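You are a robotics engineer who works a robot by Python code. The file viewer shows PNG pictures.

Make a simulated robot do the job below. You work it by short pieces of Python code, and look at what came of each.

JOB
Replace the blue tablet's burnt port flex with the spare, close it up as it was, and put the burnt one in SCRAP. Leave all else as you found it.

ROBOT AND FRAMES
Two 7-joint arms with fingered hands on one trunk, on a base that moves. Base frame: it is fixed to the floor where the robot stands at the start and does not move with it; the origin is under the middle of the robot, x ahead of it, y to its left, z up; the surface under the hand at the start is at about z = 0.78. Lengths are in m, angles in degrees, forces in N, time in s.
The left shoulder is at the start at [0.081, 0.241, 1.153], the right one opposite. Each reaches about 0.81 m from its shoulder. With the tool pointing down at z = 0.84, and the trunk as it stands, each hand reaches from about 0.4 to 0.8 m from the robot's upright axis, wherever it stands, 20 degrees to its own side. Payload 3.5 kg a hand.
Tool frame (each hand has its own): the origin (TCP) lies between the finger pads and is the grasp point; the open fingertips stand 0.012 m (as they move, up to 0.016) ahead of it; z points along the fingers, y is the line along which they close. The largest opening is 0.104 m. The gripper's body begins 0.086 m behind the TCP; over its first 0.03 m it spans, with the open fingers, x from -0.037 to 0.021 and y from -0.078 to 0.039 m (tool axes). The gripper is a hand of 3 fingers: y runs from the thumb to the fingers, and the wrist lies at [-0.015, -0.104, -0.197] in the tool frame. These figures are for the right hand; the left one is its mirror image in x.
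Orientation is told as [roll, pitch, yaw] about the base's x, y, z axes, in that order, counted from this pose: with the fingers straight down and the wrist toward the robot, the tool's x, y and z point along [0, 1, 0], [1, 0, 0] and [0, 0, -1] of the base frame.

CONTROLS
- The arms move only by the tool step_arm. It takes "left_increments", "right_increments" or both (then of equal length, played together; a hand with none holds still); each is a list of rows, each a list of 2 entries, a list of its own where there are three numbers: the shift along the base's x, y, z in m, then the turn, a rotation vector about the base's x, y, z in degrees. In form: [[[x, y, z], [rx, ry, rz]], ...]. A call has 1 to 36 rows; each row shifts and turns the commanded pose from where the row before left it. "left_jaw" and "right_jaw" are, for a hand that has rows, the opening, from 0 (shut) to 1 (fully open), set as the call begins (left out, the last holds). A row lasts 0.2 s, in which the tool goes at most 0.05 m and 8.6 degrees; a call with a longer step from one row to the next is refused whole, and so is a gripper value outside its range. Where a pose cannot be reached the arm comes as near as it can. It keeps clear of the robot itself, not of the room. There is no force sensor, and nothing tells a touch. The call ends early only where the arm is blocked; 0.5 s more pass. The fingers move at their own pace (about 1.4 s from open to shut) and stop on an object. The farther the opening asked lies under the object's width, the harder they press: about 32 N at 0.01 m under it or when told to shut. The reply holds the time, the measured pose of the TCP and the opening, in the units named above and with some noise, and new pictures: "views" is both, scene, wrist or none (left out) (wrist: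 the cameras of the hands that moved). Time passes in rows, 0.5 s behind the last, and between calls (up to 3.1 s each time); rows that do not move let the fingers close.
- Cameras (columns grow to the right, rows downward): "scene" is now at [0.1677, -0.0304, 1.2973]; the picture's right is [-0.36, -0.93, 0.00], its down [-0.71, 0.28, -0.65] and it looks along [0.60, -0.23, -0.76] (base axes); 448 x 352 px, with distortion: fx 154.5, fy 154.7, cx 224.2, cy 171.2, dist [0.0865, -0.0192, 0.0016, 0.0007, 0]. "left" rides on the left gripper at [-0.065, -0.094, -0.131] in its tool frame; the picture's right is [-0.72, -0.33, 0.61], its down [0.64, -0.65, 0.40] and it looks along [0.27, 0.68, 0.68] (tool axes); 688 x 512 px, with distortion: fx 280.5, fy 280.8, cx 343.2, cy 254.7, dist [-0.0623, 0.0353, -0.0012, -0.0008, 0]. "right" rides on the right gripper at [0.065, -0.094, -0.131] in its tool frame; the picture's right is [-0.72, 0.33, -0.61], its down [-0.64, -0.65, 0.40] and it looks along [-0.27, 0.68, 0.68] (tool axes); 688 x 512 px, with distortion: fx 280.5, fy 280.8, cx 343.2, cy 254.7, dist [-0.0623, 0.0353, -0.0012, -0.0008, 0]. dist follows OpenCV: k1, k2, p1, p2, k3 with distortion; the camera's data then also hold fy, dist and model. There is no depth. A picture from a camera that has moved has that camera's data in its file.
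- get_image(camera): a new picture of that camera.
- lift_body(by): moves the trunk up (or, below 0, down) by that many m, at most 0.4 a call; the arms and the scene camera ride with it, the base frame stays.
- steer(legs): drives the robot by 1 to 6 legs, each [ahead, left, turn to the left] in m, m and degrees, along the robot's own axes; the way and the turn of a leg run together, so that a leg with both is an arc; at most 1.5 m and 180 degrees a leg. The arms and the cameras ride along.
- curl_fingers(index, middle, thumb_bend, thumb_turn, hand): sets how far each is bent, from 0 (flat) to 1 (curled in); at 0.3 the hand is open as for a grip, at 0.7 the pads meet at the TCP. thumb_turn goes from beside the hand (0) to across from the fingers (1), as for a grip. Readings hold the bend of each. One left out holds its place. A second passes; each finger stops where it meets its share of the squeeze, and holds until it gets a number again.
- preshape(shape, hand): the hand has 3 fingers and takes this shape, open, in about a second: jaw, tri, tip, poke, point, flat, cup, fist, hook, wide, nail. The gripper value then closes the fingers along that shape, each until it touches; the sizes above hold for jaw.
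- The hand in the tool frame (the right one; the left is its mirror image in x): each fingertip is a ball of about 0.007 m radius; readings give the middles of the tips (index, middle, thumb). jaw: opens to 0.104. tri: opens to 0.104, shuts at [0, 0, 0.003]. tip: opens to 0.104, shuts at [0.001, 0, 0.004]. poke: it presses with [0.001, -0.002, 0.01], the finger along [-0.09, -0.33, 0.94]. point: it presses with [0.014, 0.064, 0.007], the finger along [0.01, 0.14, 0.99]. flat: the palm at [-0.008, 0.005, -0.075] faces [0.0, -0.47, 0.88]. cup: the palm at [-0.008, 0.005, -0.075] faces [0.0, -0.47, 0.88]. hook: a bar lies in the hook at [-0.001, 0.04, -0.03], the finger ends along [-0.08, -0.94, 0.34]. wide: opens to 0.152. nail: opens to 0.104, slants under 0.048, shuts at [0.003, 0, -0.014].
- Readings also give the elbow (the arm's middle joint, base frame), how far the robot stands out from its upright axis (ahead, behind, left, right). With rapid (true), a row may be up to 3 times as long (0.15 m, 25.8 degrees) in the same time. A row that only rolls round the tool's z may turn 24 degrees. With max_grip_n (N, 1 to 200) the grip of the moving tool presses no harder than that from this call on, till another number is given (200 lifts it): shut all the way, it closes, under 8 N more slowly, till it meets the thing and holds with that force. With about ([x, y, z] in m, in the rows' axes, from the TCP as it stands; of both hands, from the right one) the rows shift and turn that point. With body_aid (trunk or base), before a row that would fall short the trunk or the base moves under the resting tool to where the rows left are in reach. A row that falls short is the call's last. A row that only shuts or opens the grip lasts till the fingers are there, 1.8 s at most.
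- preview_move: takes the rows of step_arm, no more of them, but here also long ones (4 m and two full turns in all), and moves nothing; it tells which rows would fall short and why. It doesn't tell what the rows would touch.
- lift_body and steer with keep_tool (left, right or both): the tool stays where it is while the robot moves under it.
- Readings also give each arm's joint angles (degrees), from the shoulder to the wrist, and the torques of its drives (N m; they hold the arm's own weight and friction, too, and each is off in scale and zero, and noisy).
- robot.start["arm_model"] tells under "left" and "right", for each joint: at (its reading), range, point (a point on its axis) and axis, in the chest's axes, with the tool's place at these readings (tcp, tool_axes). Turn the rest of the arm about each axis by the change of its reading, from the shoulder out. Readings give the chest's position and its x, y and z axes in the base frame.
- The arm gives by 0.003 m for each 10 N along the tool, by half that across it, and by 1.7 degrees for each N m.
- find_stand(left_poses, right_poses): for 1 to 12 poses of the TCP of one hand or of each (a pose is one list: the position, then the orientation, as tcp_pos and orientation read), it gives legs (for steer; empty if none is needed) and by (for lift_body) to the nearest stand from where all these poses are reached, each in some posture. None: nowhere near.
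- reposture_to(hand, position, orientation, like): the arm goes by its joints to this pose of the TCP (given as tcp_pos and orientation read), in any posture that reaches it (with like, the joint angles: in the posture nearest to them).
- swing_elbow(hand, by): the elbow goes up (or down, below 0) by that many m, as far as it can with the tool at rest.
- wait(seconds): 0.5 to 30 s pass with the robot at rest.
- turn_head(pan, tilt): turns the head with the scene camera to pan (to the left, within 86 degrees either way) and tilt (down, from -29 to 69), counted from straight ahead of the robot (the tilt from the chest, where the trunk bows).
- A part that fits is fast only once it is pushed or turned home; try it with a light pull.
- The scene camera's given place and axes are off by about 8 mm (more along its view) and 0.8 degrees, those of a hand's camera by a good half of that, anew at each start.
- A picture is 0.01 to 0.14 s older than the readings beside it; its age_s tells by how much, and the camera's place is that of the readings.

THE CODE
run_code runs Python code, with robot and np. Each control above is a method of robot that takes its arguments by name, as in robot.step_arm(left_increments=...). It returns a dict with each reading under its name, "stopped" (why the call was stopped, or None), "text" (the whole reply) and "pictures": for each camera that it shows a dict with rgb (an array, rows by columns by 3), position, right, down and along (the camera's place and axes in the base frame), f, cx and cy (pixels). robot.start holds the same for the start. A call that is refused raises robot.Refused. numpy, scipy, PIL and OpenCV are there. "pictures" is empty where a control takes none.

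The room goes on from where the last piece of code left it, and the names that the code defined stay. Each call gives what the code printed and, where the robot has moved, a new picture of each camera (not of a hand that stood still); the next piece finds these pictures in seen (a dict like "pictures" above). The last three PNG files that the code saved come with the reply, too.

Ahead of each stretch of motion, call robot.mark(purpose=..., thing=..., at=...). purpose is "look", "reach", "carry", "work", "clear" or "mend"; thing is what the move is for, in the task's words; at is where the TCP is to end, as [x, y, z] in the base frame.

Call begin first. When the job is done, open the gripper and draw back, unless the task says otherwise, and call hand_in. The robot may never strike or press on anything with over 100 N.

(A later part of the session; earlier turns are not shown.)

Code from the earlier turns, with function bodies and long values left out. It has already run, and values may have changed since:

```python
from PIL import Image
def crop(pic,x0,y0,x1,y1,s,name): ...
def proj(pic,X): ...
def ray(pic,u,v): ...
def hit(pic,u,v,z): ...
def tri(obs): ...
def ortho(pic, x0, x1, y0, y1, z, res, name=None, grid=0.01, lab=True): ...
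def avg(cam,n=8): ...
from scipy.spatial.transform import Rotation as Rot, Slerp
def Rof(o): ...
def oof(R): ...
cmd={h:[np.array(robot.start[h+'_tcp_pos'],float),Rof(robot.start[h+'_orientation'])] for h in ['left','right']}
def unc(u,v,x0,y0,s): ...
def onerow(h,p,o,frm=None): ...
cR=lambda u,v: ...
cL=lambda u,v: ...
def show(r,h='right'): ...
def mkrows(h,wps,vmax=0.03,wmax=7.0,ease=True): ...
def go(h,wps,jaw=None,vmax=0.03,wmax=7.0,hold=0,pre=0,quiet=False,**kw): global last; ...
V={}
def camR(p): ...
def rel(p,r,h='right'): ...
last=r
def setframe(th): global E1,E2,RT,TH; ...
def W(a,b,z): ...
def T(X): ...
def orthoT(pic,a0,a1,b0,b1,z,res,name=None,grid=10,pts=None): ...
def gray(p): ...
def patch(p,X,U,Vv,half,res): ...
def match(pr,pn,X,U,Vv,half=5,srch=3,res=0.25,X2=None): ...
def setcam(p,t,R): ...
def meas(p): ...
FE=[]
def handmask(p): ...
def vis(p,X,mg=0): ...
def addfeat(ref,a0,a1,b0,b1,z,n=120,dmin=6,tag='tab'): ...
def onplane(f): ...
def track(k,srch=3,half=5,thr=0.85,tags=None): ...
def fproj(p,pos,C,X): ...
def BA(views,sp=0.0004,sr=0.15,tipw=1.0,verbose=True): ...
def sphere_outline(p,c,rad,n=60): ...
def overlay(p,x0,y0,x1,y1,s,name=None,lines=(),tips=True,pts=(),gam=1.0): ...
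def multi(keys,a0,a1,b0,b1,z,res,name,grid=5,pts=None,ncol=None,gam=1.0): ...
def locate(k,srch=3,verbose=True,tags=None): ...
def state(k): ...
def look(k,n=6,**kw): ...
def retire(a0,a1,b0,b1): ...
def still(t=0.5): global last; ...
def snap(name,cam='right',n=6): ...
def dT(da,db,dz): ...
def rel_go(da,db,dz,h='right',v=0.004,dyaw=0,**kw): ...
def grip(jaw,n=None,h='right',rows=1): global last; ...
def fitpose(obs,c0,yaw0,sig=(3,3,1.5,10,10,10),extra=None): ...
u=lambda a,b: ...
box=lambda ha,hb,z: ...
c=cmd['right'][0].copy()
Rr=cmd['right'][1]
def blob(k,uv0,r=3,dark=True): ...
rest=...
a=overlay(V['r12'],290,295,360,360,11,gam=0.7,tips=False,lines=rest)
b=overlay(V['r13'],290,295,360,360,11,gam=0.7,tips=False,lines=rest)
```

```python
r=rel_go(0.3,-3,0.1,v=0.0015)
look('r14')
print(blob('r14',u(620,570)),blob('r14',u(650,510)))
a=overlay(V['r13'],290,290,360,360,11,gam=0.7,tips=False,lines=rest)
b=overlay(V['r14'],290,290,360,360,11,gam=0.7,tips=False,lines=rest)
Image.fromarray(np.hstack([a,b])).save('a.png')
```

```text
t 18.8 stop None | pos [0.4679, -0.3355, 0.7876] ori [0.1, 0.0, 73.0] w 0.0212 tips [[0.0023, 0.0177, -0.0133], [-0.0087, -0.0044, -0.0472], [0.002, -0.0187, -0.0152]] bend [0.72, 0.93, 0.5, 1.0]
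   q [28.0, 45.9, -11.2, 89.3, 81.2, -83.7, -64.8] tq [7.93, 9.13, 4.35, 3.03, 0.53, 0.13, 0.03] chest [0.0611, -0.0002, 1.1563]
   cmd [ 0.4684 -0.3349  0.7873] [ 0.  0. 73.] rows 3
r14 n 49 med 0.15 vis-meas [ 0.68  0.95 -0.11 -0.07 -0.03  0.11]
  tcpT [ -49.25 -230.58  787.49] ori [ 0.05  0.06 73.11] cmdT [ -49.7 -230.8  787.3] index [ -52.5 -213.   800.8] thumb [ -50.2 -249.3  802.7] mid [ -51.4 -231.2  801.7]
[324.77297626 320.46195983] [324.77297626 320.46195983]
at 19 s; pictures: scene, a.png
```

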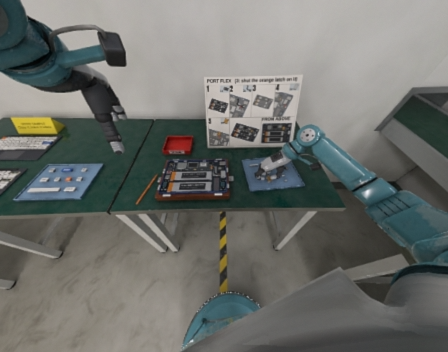

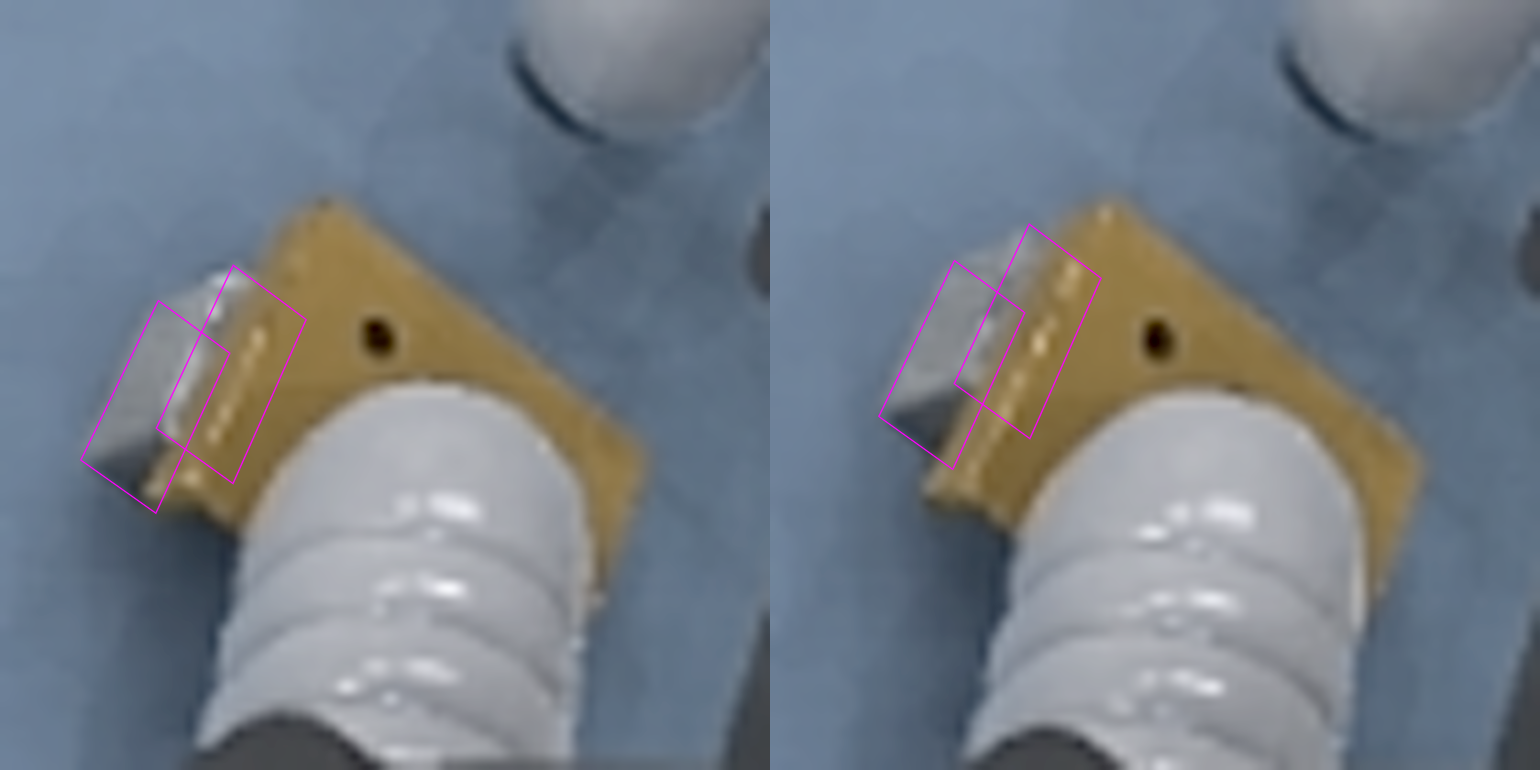

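```python
r=rel_go(-0.5,4,-1.5,v=0.0015)
look('r15')
a=overlay(V['r14'],290,290,360,360,11,gam=0.7,tips=False,lines=rest)
b=overlay(V['r15'],290,290,360,360,11,gam=0.7,tips=False,lines=rest)
Image.fromarray(np.hstack([a,b])).save('a.png')
```

```text
t 19.8 stop None | pos [0.4696, -0.3318, 0.7884] ori [0.0, 0.1, 73.0] w 0.0206 tips [[0.0023, 0.0177, -0.0133], [-0.0087, -0.0044, -0.0472], [0.002, -0.0187, -0.0152]] bend [0.72, 0.93, 0.5, 1.0]
   q [28.2, 45.6, -11.5, 89.4, 80.8, -83.5, -64.4] tq [8.15, 7.21, 3.25, 2.88, 0.42, 0.28, 0.04] chest [0.0609, -0.0002, 1.1564]
   cmd [ 0.4693 -0.331   0.7858] [ 0.  0. 73.] rows 3
r15 n 25 med 0.13 vis-meas [ 0.33 -0.15 -1.78  0.04 -0.15  0.11]
  tcpT [ -49.25 -227.63  786.62] ori [-0.13  0.02 73.11] cmdT [ -50.2 -226.8  785.8] index [ -52.5 -210.1  799.9] thumb [ -50.3 -246.4  801.8] mid [ -51.4 -228.2  800.9]
at 20 s; pictures: scene, right, a.png
```

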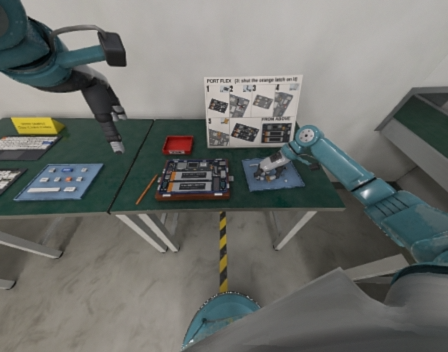

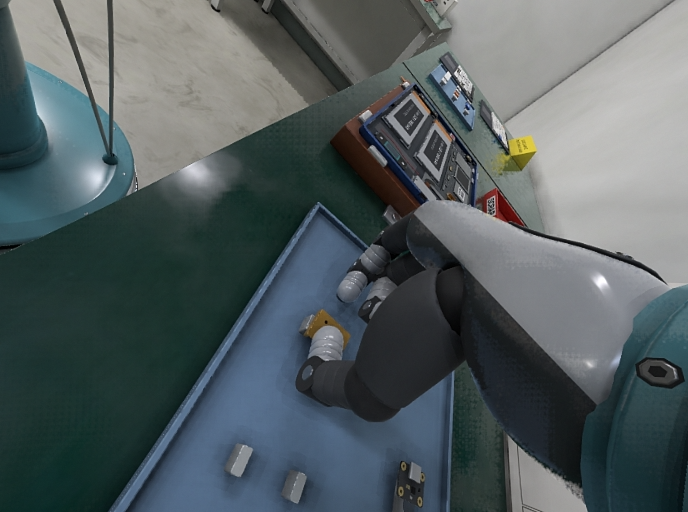

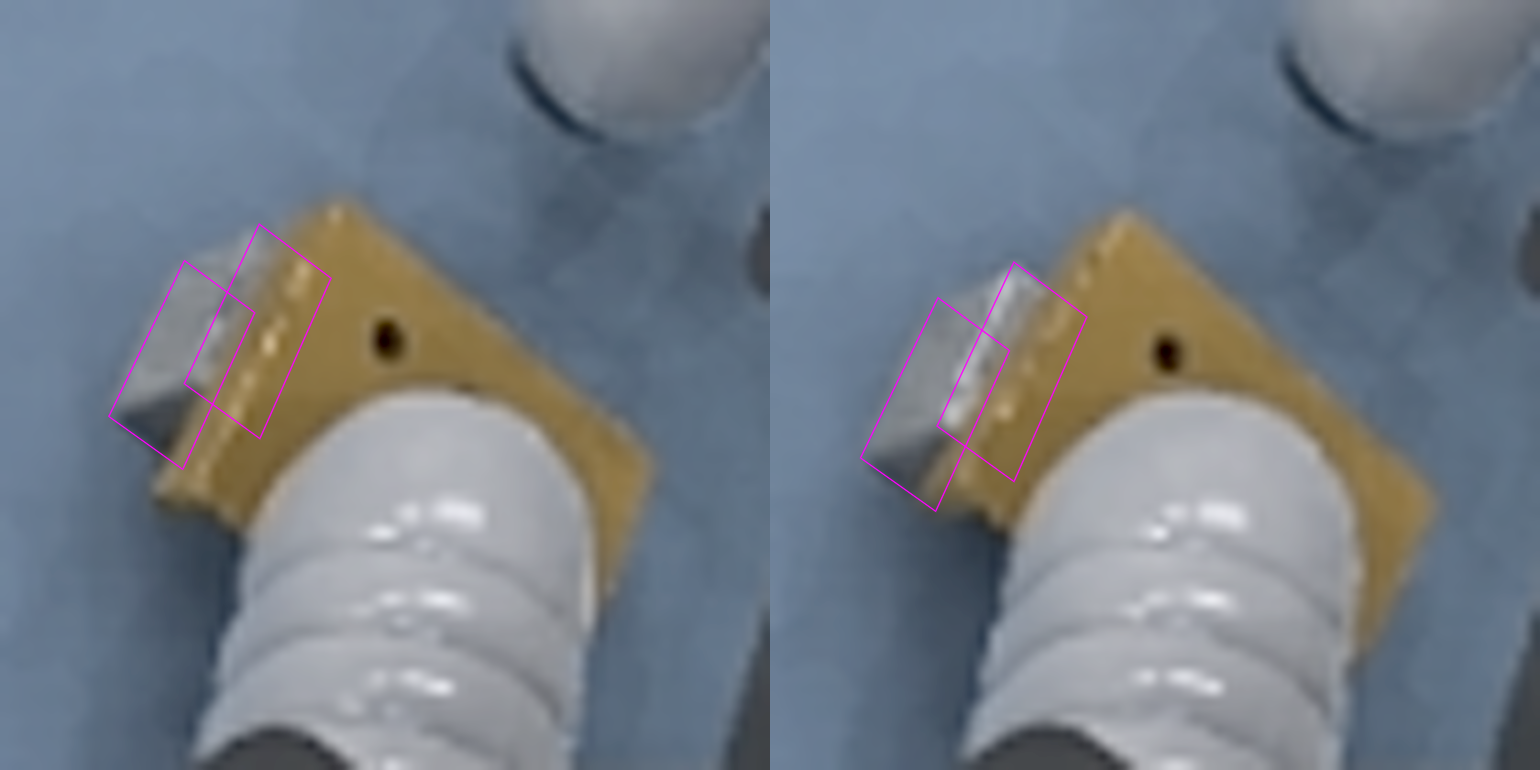

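```python
robot.mark(purpose='mend',thing='gold connector cover, off the thumb nail onto the tray floor',at=list(map(float,W(-77.5,-224,781))))
r=go('right',[(W(-50.2,-226.8,791),[0,0,73],0.003),(W(-77.5,-224,791),[0,0,77],0.01),(W(-77.8,-224,781.7),[0,0,77],0.004)])
look('r16')
overlay(V['r16'],290,290,380,375,12,'a.png',gam=0.7,tips=False,lines=rest);
```

```text
t 21.6 stop None | pos [0.4445, -0.3182, 0.782] ori [-0.2, 0.2, 77.2] w 0.0203 tips [[0.0023, 0.0177, -0.0133], [-0.0087, -0.0044, -0.0472], [0.0021, -0.0179, -0.0149]] bend [0.72, 0.93, 0.5, 1.0]
   q [23.6, 46.7, -10.9, 95.0, 81.8, -83.3, -65.3] tq [7.49, 8.55, 4.27, 3.14, 0.47, 0.14, 0.11] chest [0.0611, -0.0002, 1.1564]
   cmd [ 0.4443 -0.3189  0.7817] [ 0.  0. 77.] rows 7
r16 n 28 med 0.15 vis-meas [ 0.77 -1.17 -0.41  0.05  0.02 -0.02]
  tcpT [ -77.05 -224.46  781.59] ori [-0.17  0.16 77.18] cmdT [ -77.8 -224.   781.7] index [ -81.6 -207.2  794.8] thumb [ -76.9 -242.4  796.5] mid [ -79.3 -224.8  795.7]
at 22 s; pictures: scene, right, a.png
```

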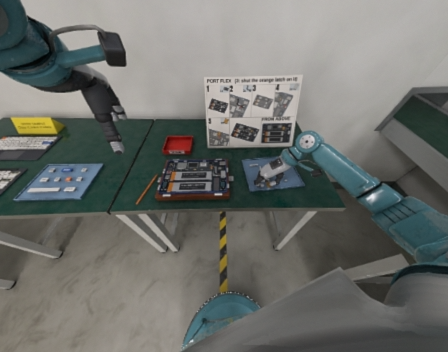

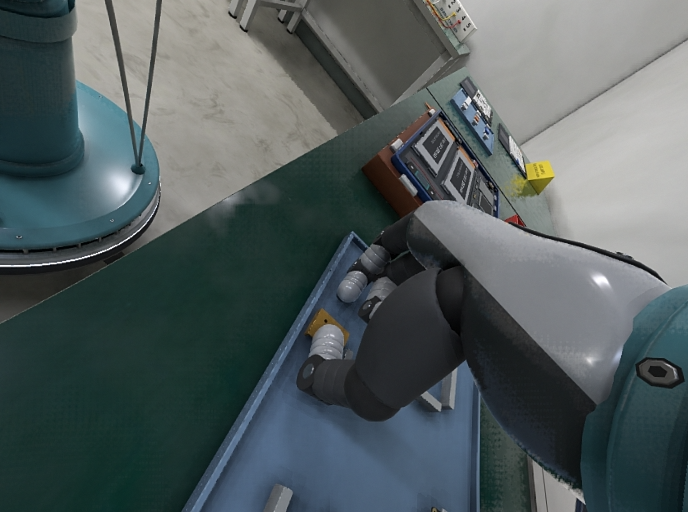

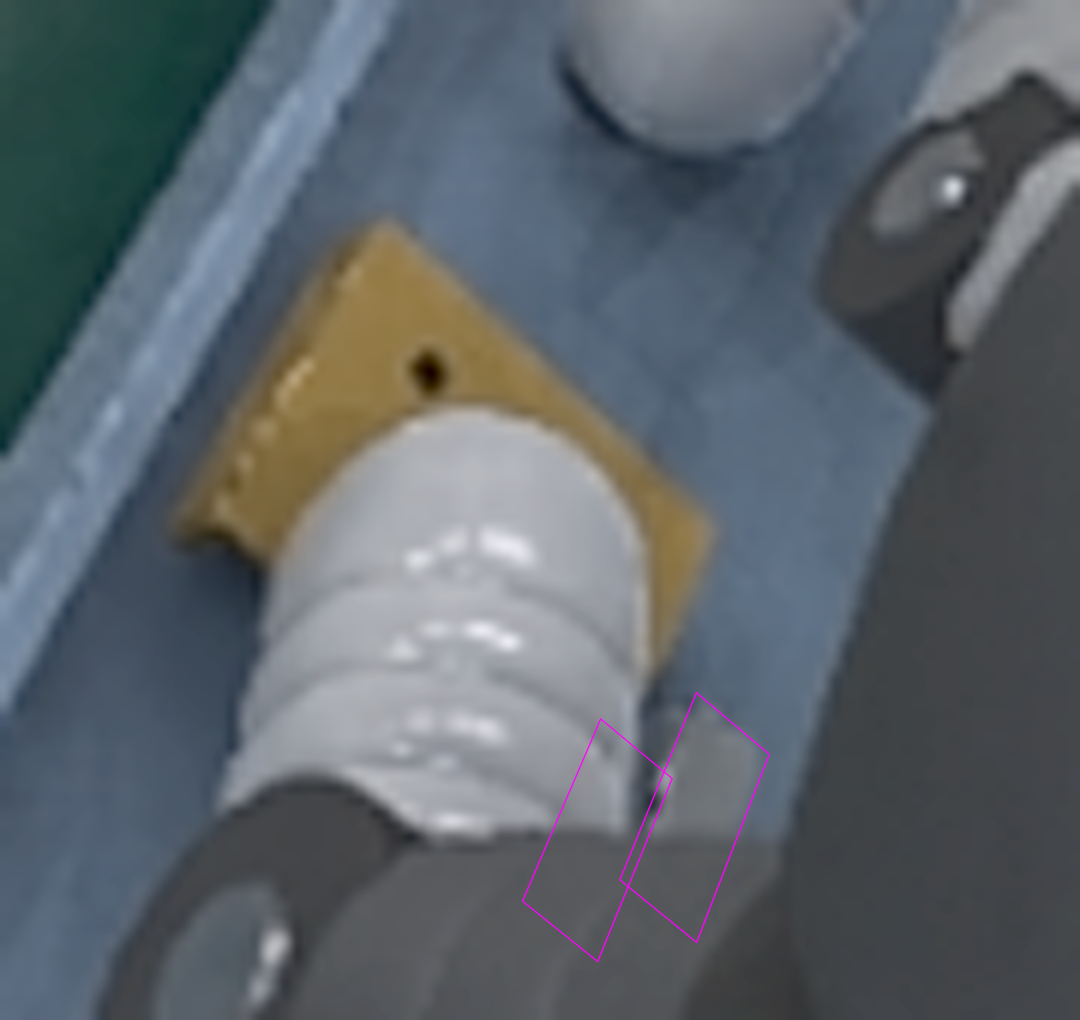

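```python
c=cmd['right'][0].copy();Rr=cmd['right'][1]
r=go('right',[(c+dT(1.5,0.1,-0.7),Rr,0.0015),(c+dT(5.5,-0.6,-0.7),Rr,0.0015)])
look('r17')
a=overlay(V['r16'],290,290,370,375,9,gam=0.7,tips=False,lines=rest)
b=overlay(V['r17'],290,290,370,375,9,gam=0.7,tips=False,lines=rest)
Image.fromarray(np.hstack([a,b])).save('a.png')
```

```text
t 22.9 stop None | pos [0.4499, -0.3221, 0.7815] ori [-0.2, 0.1, 77.1] w 0.0208 tips [[0.0023, 0.0177, -0.0133], [-0.0087, -0.0044, -0.0472], [0.0027, -0.0196, -0.0141]] bend [0.72, 0.93, 0.5, 1.0]
   q [24.6, 46.4, -11.2, 93.5, 81.8, -83.5, -66.1] tq [8.26, 9.43, 4.62, 3.0, 0.32, 0.34, 0.01] chest [0.061, -0.0002, 1.1564]
   cmd [ 0.4492 -0.3213  0.781 ] [ 0.  0. 77.] rows 4
few features 1
at 23 s; pictures: scene, right, a.png
```

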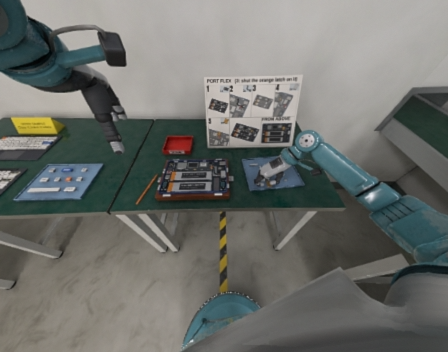

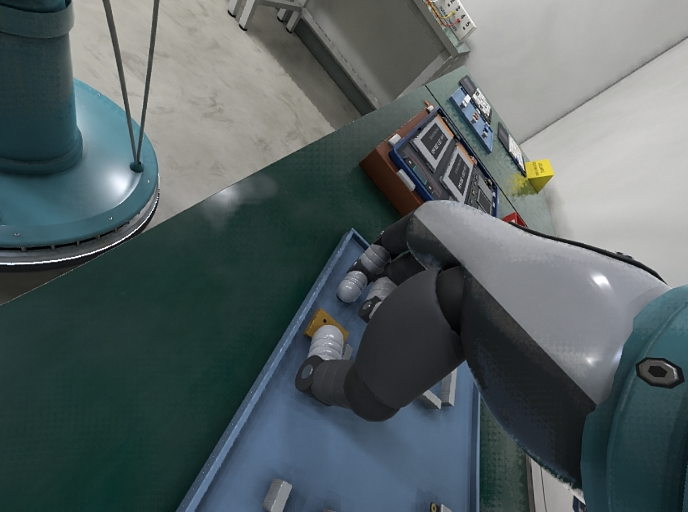

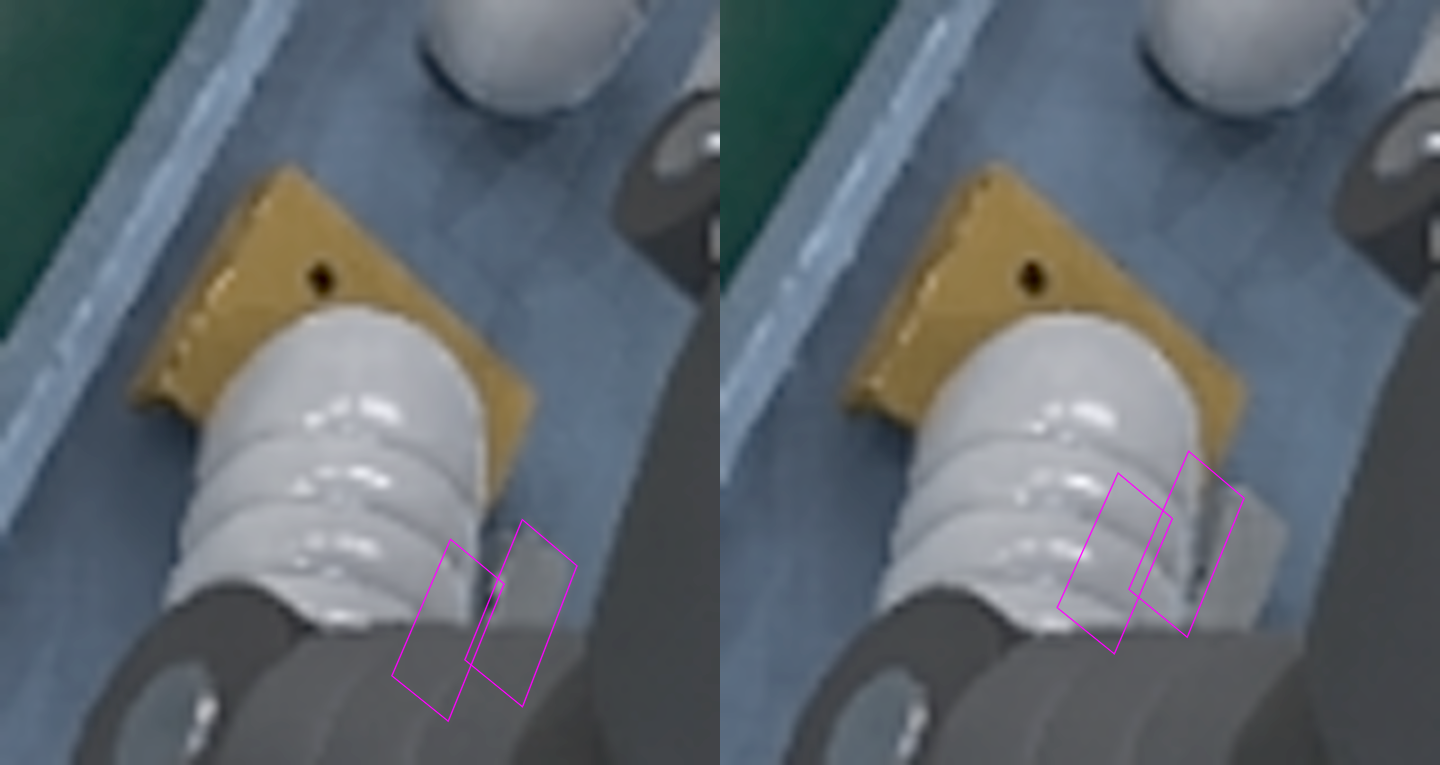

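```python
for f in FE:
    if f['tag']=='tray': f['gone']=True
for k in ['r14','r15','r16','r17']: locate(k,srch=8)
multi(['r9','r14','r15','r17'],-115,50,-330,-170,792,0.3,'a.png',grid=10,ncol=2)
```

```text
r14 n 29 med 0.21 vis-meas [ 0.73  0.52  0.03 -0.06 -0.    0.14]
  tcpT [ -49.19 -231.02  787.63] ori [ 0.08  0.05 73.14] cmdT [ -49.7 -230.8  787.3] index [ -52.4 -213.5  800.9] thumb [ -50.1 -249.8  802.9] mid [ -51.3 -231.6  801.9]
r15 n 24 med 0.13 vis-meas [ 0.26 -0.4  -1.55 -0.03 -0.02  0.09]
  tcpT [ -49.33 -227.88  786.85] ori [-0.03  0.13 73.09] cmdT [ -50.2 -226.8  785.8] index [ -52.6 -210.3  800.1] thumb [ -50.3 -246.6  802.1] mid [ -51.5 -228.5  801.1]
r16 n 27 med 0.17 vis-meas [ 0.72 -0.56 -0.73  0.06 -0.   -0.05]
  tcpT [ -77.11 -223.85  781.27] ori [-0.19  0.14 77.15] cmdT [ -77.8 -224.   781.7] index [ -81.6 -206.5  794.5] thumb [ -77.  -241.8  796.2] mid [ -79.3 -224.2  795.4]
r17 n 22 med 0.12 vis-meas [-0.84 -0.96 -0.87 -0.02  0.05  0.03]
  tcpT [ -72.25 -226.06  780.63] ori [-0.16  0.13 77.13] cmdT [ -72.3 -224.6  781. ] index [ -76.8 -208.8  793.9] thumb [ -72.5 -245.8  794.8] mid [ -74.7 -227.3  794.3]
at 23 s; pictures: a.png
```

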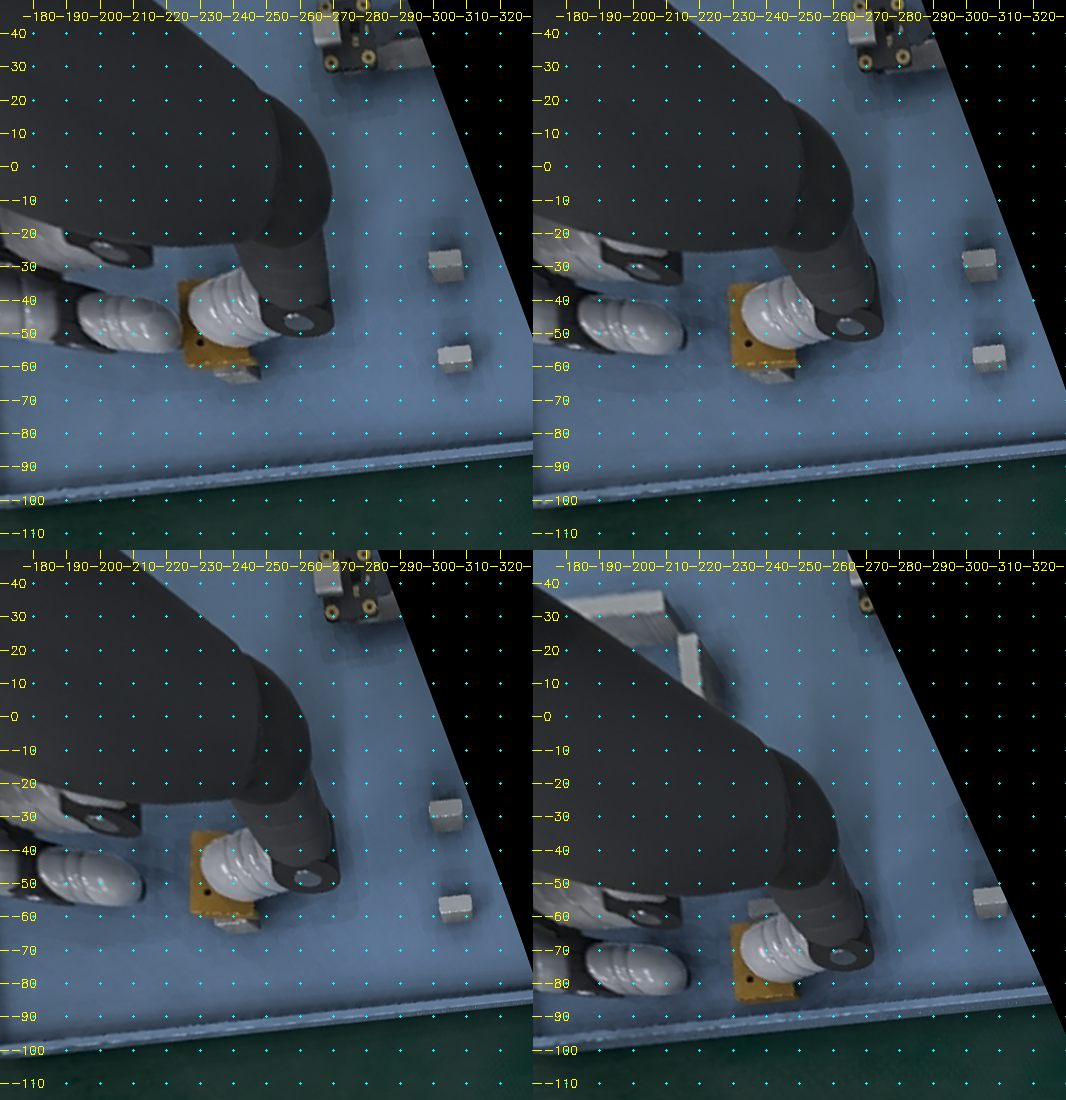

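```python
def arc(h,piv,rv,n=4,shift=(0,0,0),frm=None,v=0.01):
    p0,Ra=frm or cmd[h];out=[]
    for i in range(1,n+1):
        Rr=Rot.from_rotvec(np.array(rv,float)*i/n,degrees=True).as_matrix()
        out.append((piv+Rr@(p0-piv)+np.array(shift)*i/n,Rr@Ra,v))
    return out
c,Rr=cmd['right']
piv=c+Rr@np.array([0.0025,-0.019,-0.007])
w=arc('right',piv,[0,0,-25],n=5,shift=dT(0,-0.5,-0.5))
r=go('right',w,wmax=5)
look('r18',srch=8)
a=overlay(V['r17'],280,285,370,375,8,gam=0.7,tips=False)
b=overlay(V['r18'],280,285,370,375,8,gam=0.7,tips=False)
Image.fromarray(np.hstack([a,b])).save('a.png')
```

```text
t 24.3 stop None | pos [0.4565, -0.3261, 0.7819] ori [0.0, 0.0, 52.2] w 0.0203 tips [[0.0023, 0.0177, -0.0133], [-0.0087, -0.0044, -0.0472], [0.0028, -0.0177, -0.0143]] bend [0.72, 0.93, 0.5, 1.0]
   q [15.0, 45.8, -3.9, 102.7, 70.9, -72.7, -41.4] tq [6.64, 9.62, 4.72, 3.22, 0.12, 0.58, 0.04] chest [0.061, -0.0001, 1.1563]
   cmd [ 0.456  -0.3263  0.7805] [ 0.  0. 52.] rows 5
r18 n 31 med 0.19 vis-meas [ 0.08 -1.   -0.96 -0.05 -0.04 -0.16]
  tcpT [ -63.77 -227.61  780.94] ori [-0.06  0.02 52.04] cmdT [ -64.22 -226.97  780.5 ] index [ -60.5 -210.   794.2] thumb [ -71.9 -243.6  795.2] mid [ -66.2 -226.8  794.7]
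at 24 s; pictures: scene, right, a.png
```

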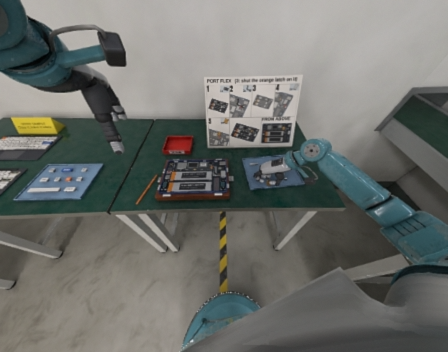

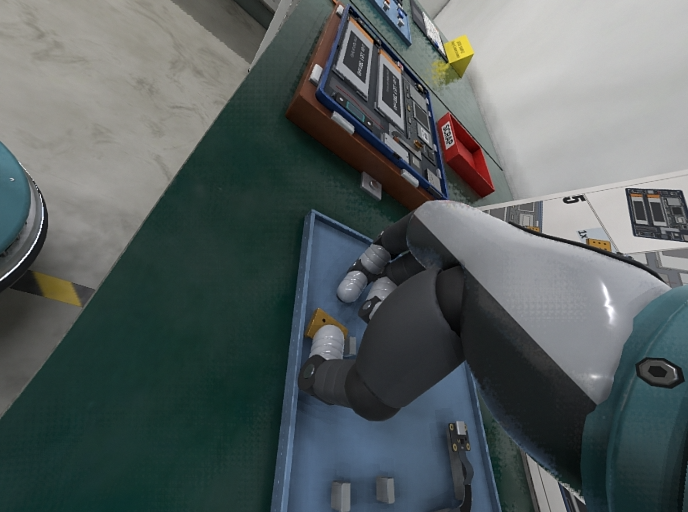

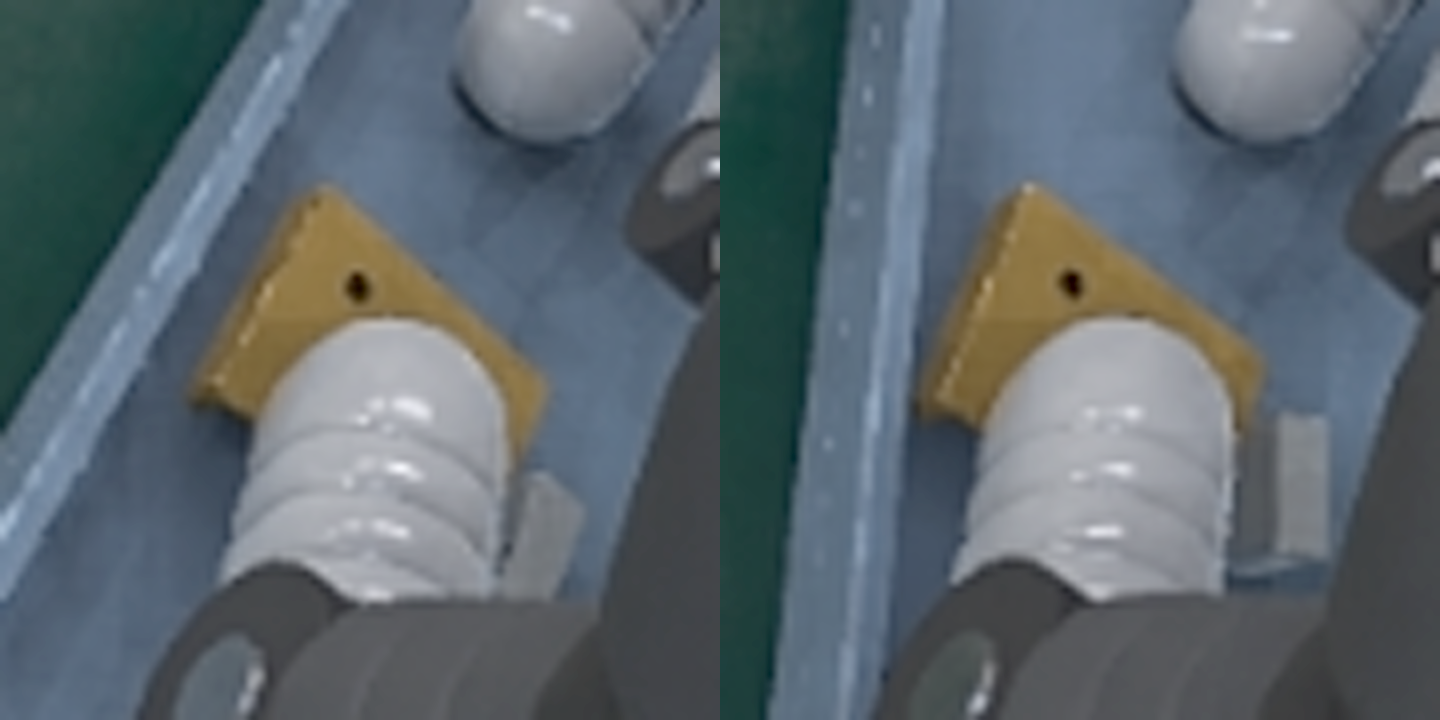

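```python
multi(['r17','r18'],-115,60,-340,-170,792,0.22,'a.png',grid=10,ncol=2)
overlay(V['r18'],425,405,500,512,11,'b.png',gam=0.7,tips=False)
overlay(V['r18'],370,110,460,200,12,'c.png',gam=0.7,tips=False);
```

```text
at 24 s; pictures: a.png, b.png, c.png
```

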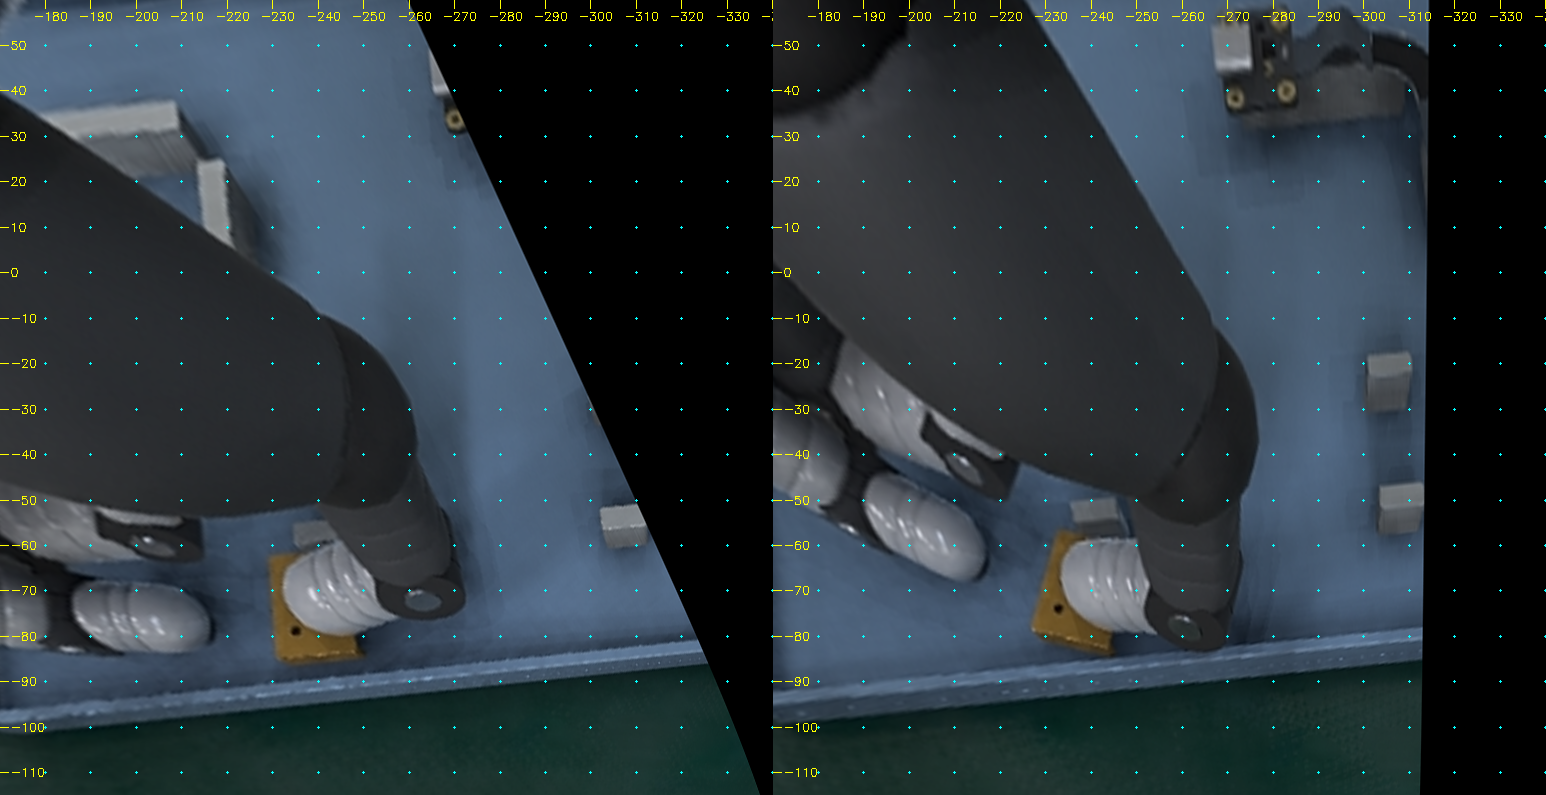

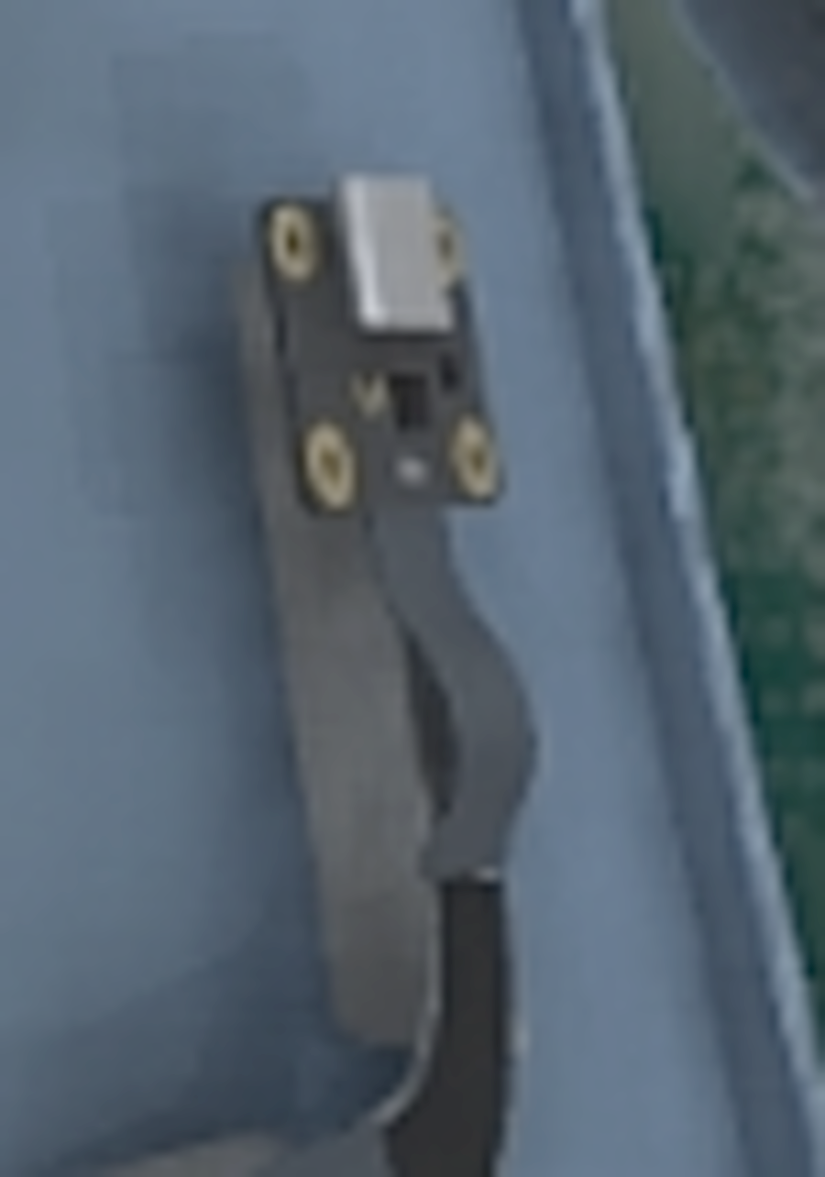

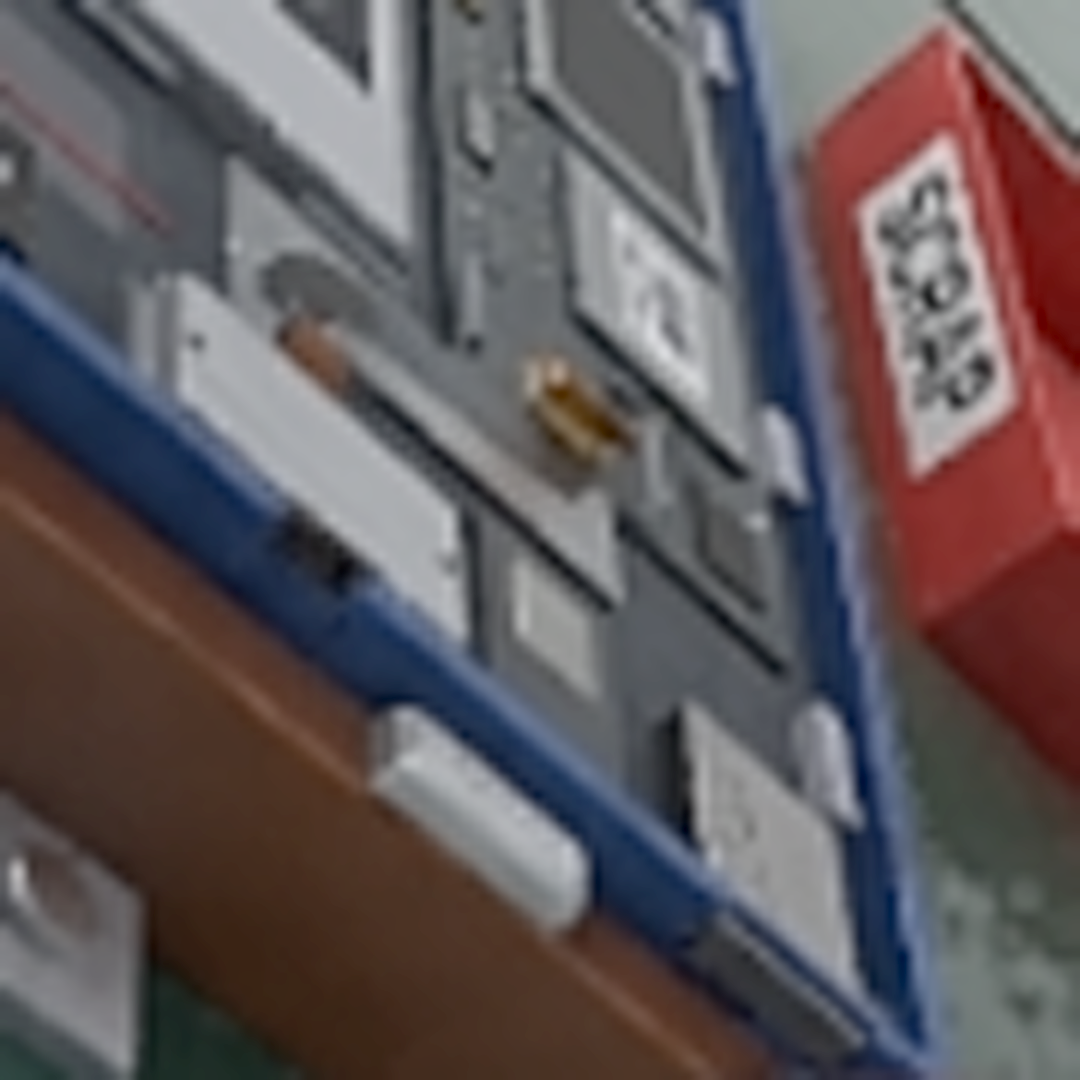

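```python
overlay(V['r18'],280,280,370,360,14,'b.png',gam=0.7,tips=True);
def restbox(c,yaw,ha=2.5,hb=5,zs=(791.8,784.5)):
    y=np.radians(yaw);return [[W(c[0]+aa*np.cos(y)-bb*np.sin(y),c[1]+aa*np.sin(y)+bb*np.cos(y),z) for aa,bb,_ in box(ha,hb,0)] for z in zs]
L=restbox((-52.3,-240.6),5.4)+restbox((-20,-305.5),5.4)+restbox((-49,-308.2),5.4)
a=overlay(V['r18'],320,320,370,370,12,gam=0.7,tips=False,lines=L);b=overlay(V['r18'],325,462,400,512,12,gam=0.7,tips=False,lines=L)
Image.fromarray(np.hstack([a,b])).save('a.png')
```

```text
at 24 s; pictures: b.png, a.png
```

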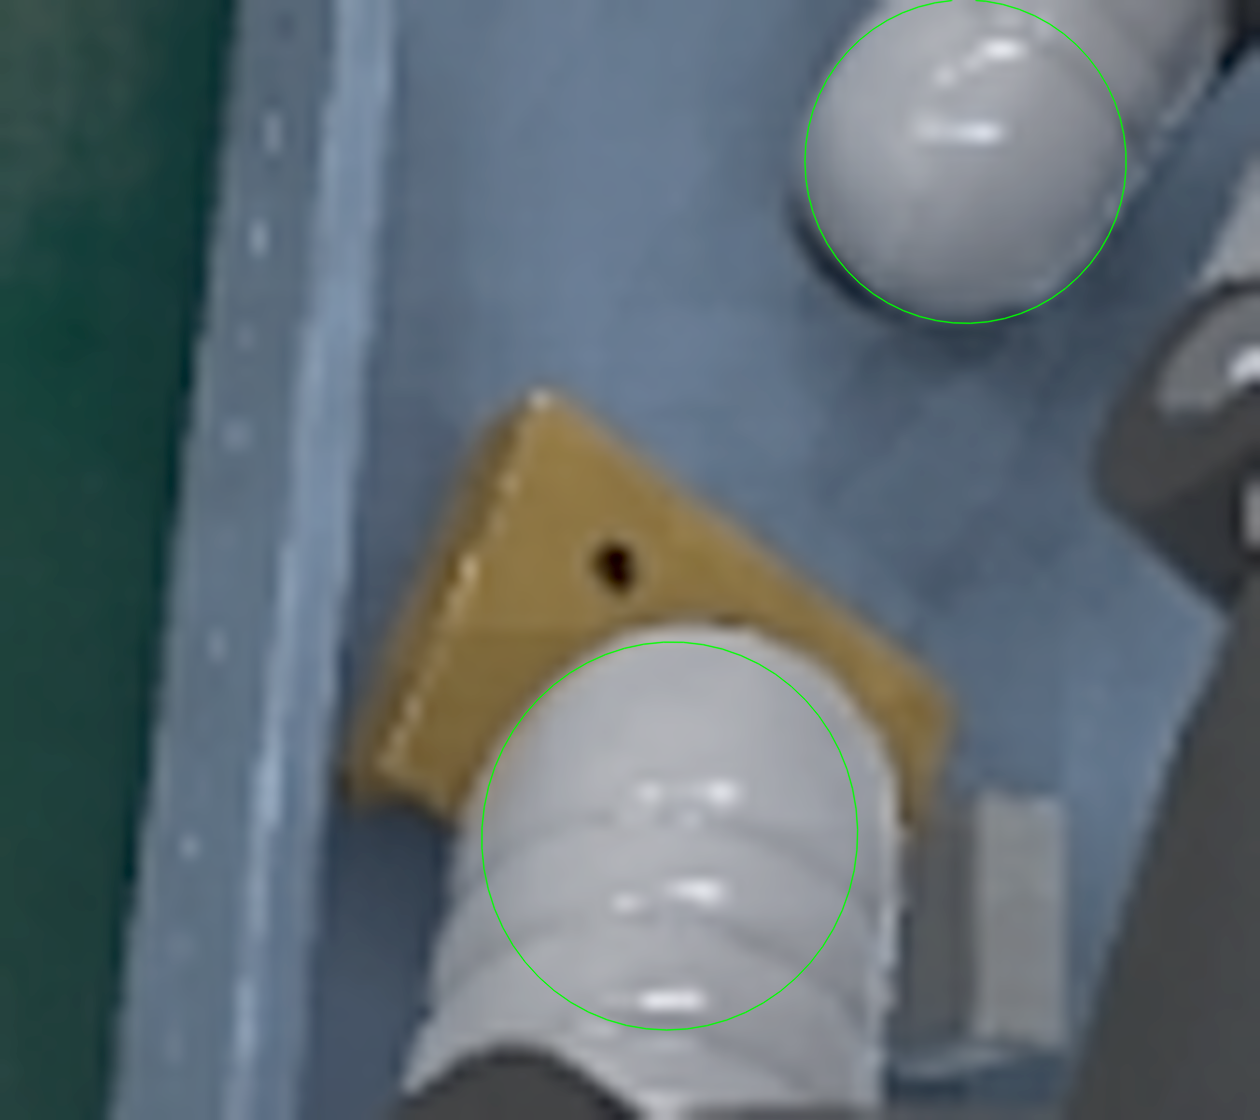

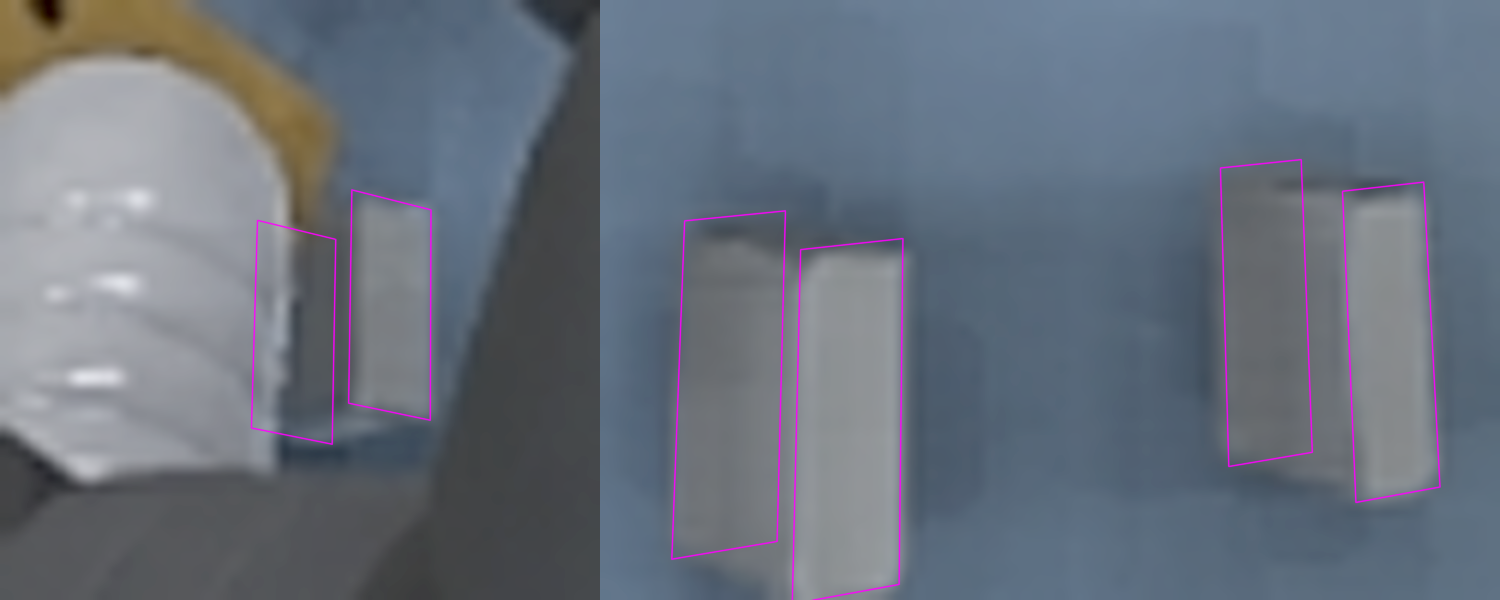

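```python
x,pts=fitpose([('r18',(-12,9,0),u(541,388)),('r18',(12,9,0),u(962,708)),('r18',(-12,-9,0),u(385,785)),('r18',(-6,4,0),blob('r18',u(614,566)))],[-70,-234,788],-14,sig=(3,3,0.5,5,5,10))
overlay(V['r18'],280,280,370,360,14,'b.png',gam=0.7,tips=False,lines=[pts(x,box(12,9,0)),pts(x,box(12,9,-3.3))]);
t,Rr=V['r18']['tcp']
Rc=RT@Rot.from_euler('xyz',x[3:],degrees=True).as_matrix()
cov_in_tool=(Rr.T@(W(*x[:3])-t),Rr.T@Rc);print(cov_in_tool[0]*1000)
th=t+Rr@np.array(last['right_fingertips'][2]);print('thumb in cover frame',Rc.T@(th-W(*x[:3]))*1000)
```

```text
pose [ -66.81 -236.78  788.2     0.03    1.83  -13.69] +- [0.3 0.3 0.5 1.5 1.3 0.6] res px [ 0.3  0.3 -0.1 -0.4 -0.1 -0.4 -0.1  0.6]
[ 0.05090377 -9.66235487 -7.25849383]
thumb in cover frame [-3.57107997 -7.80363905  6.93503308]
at 24 s; pictures: b.png
```

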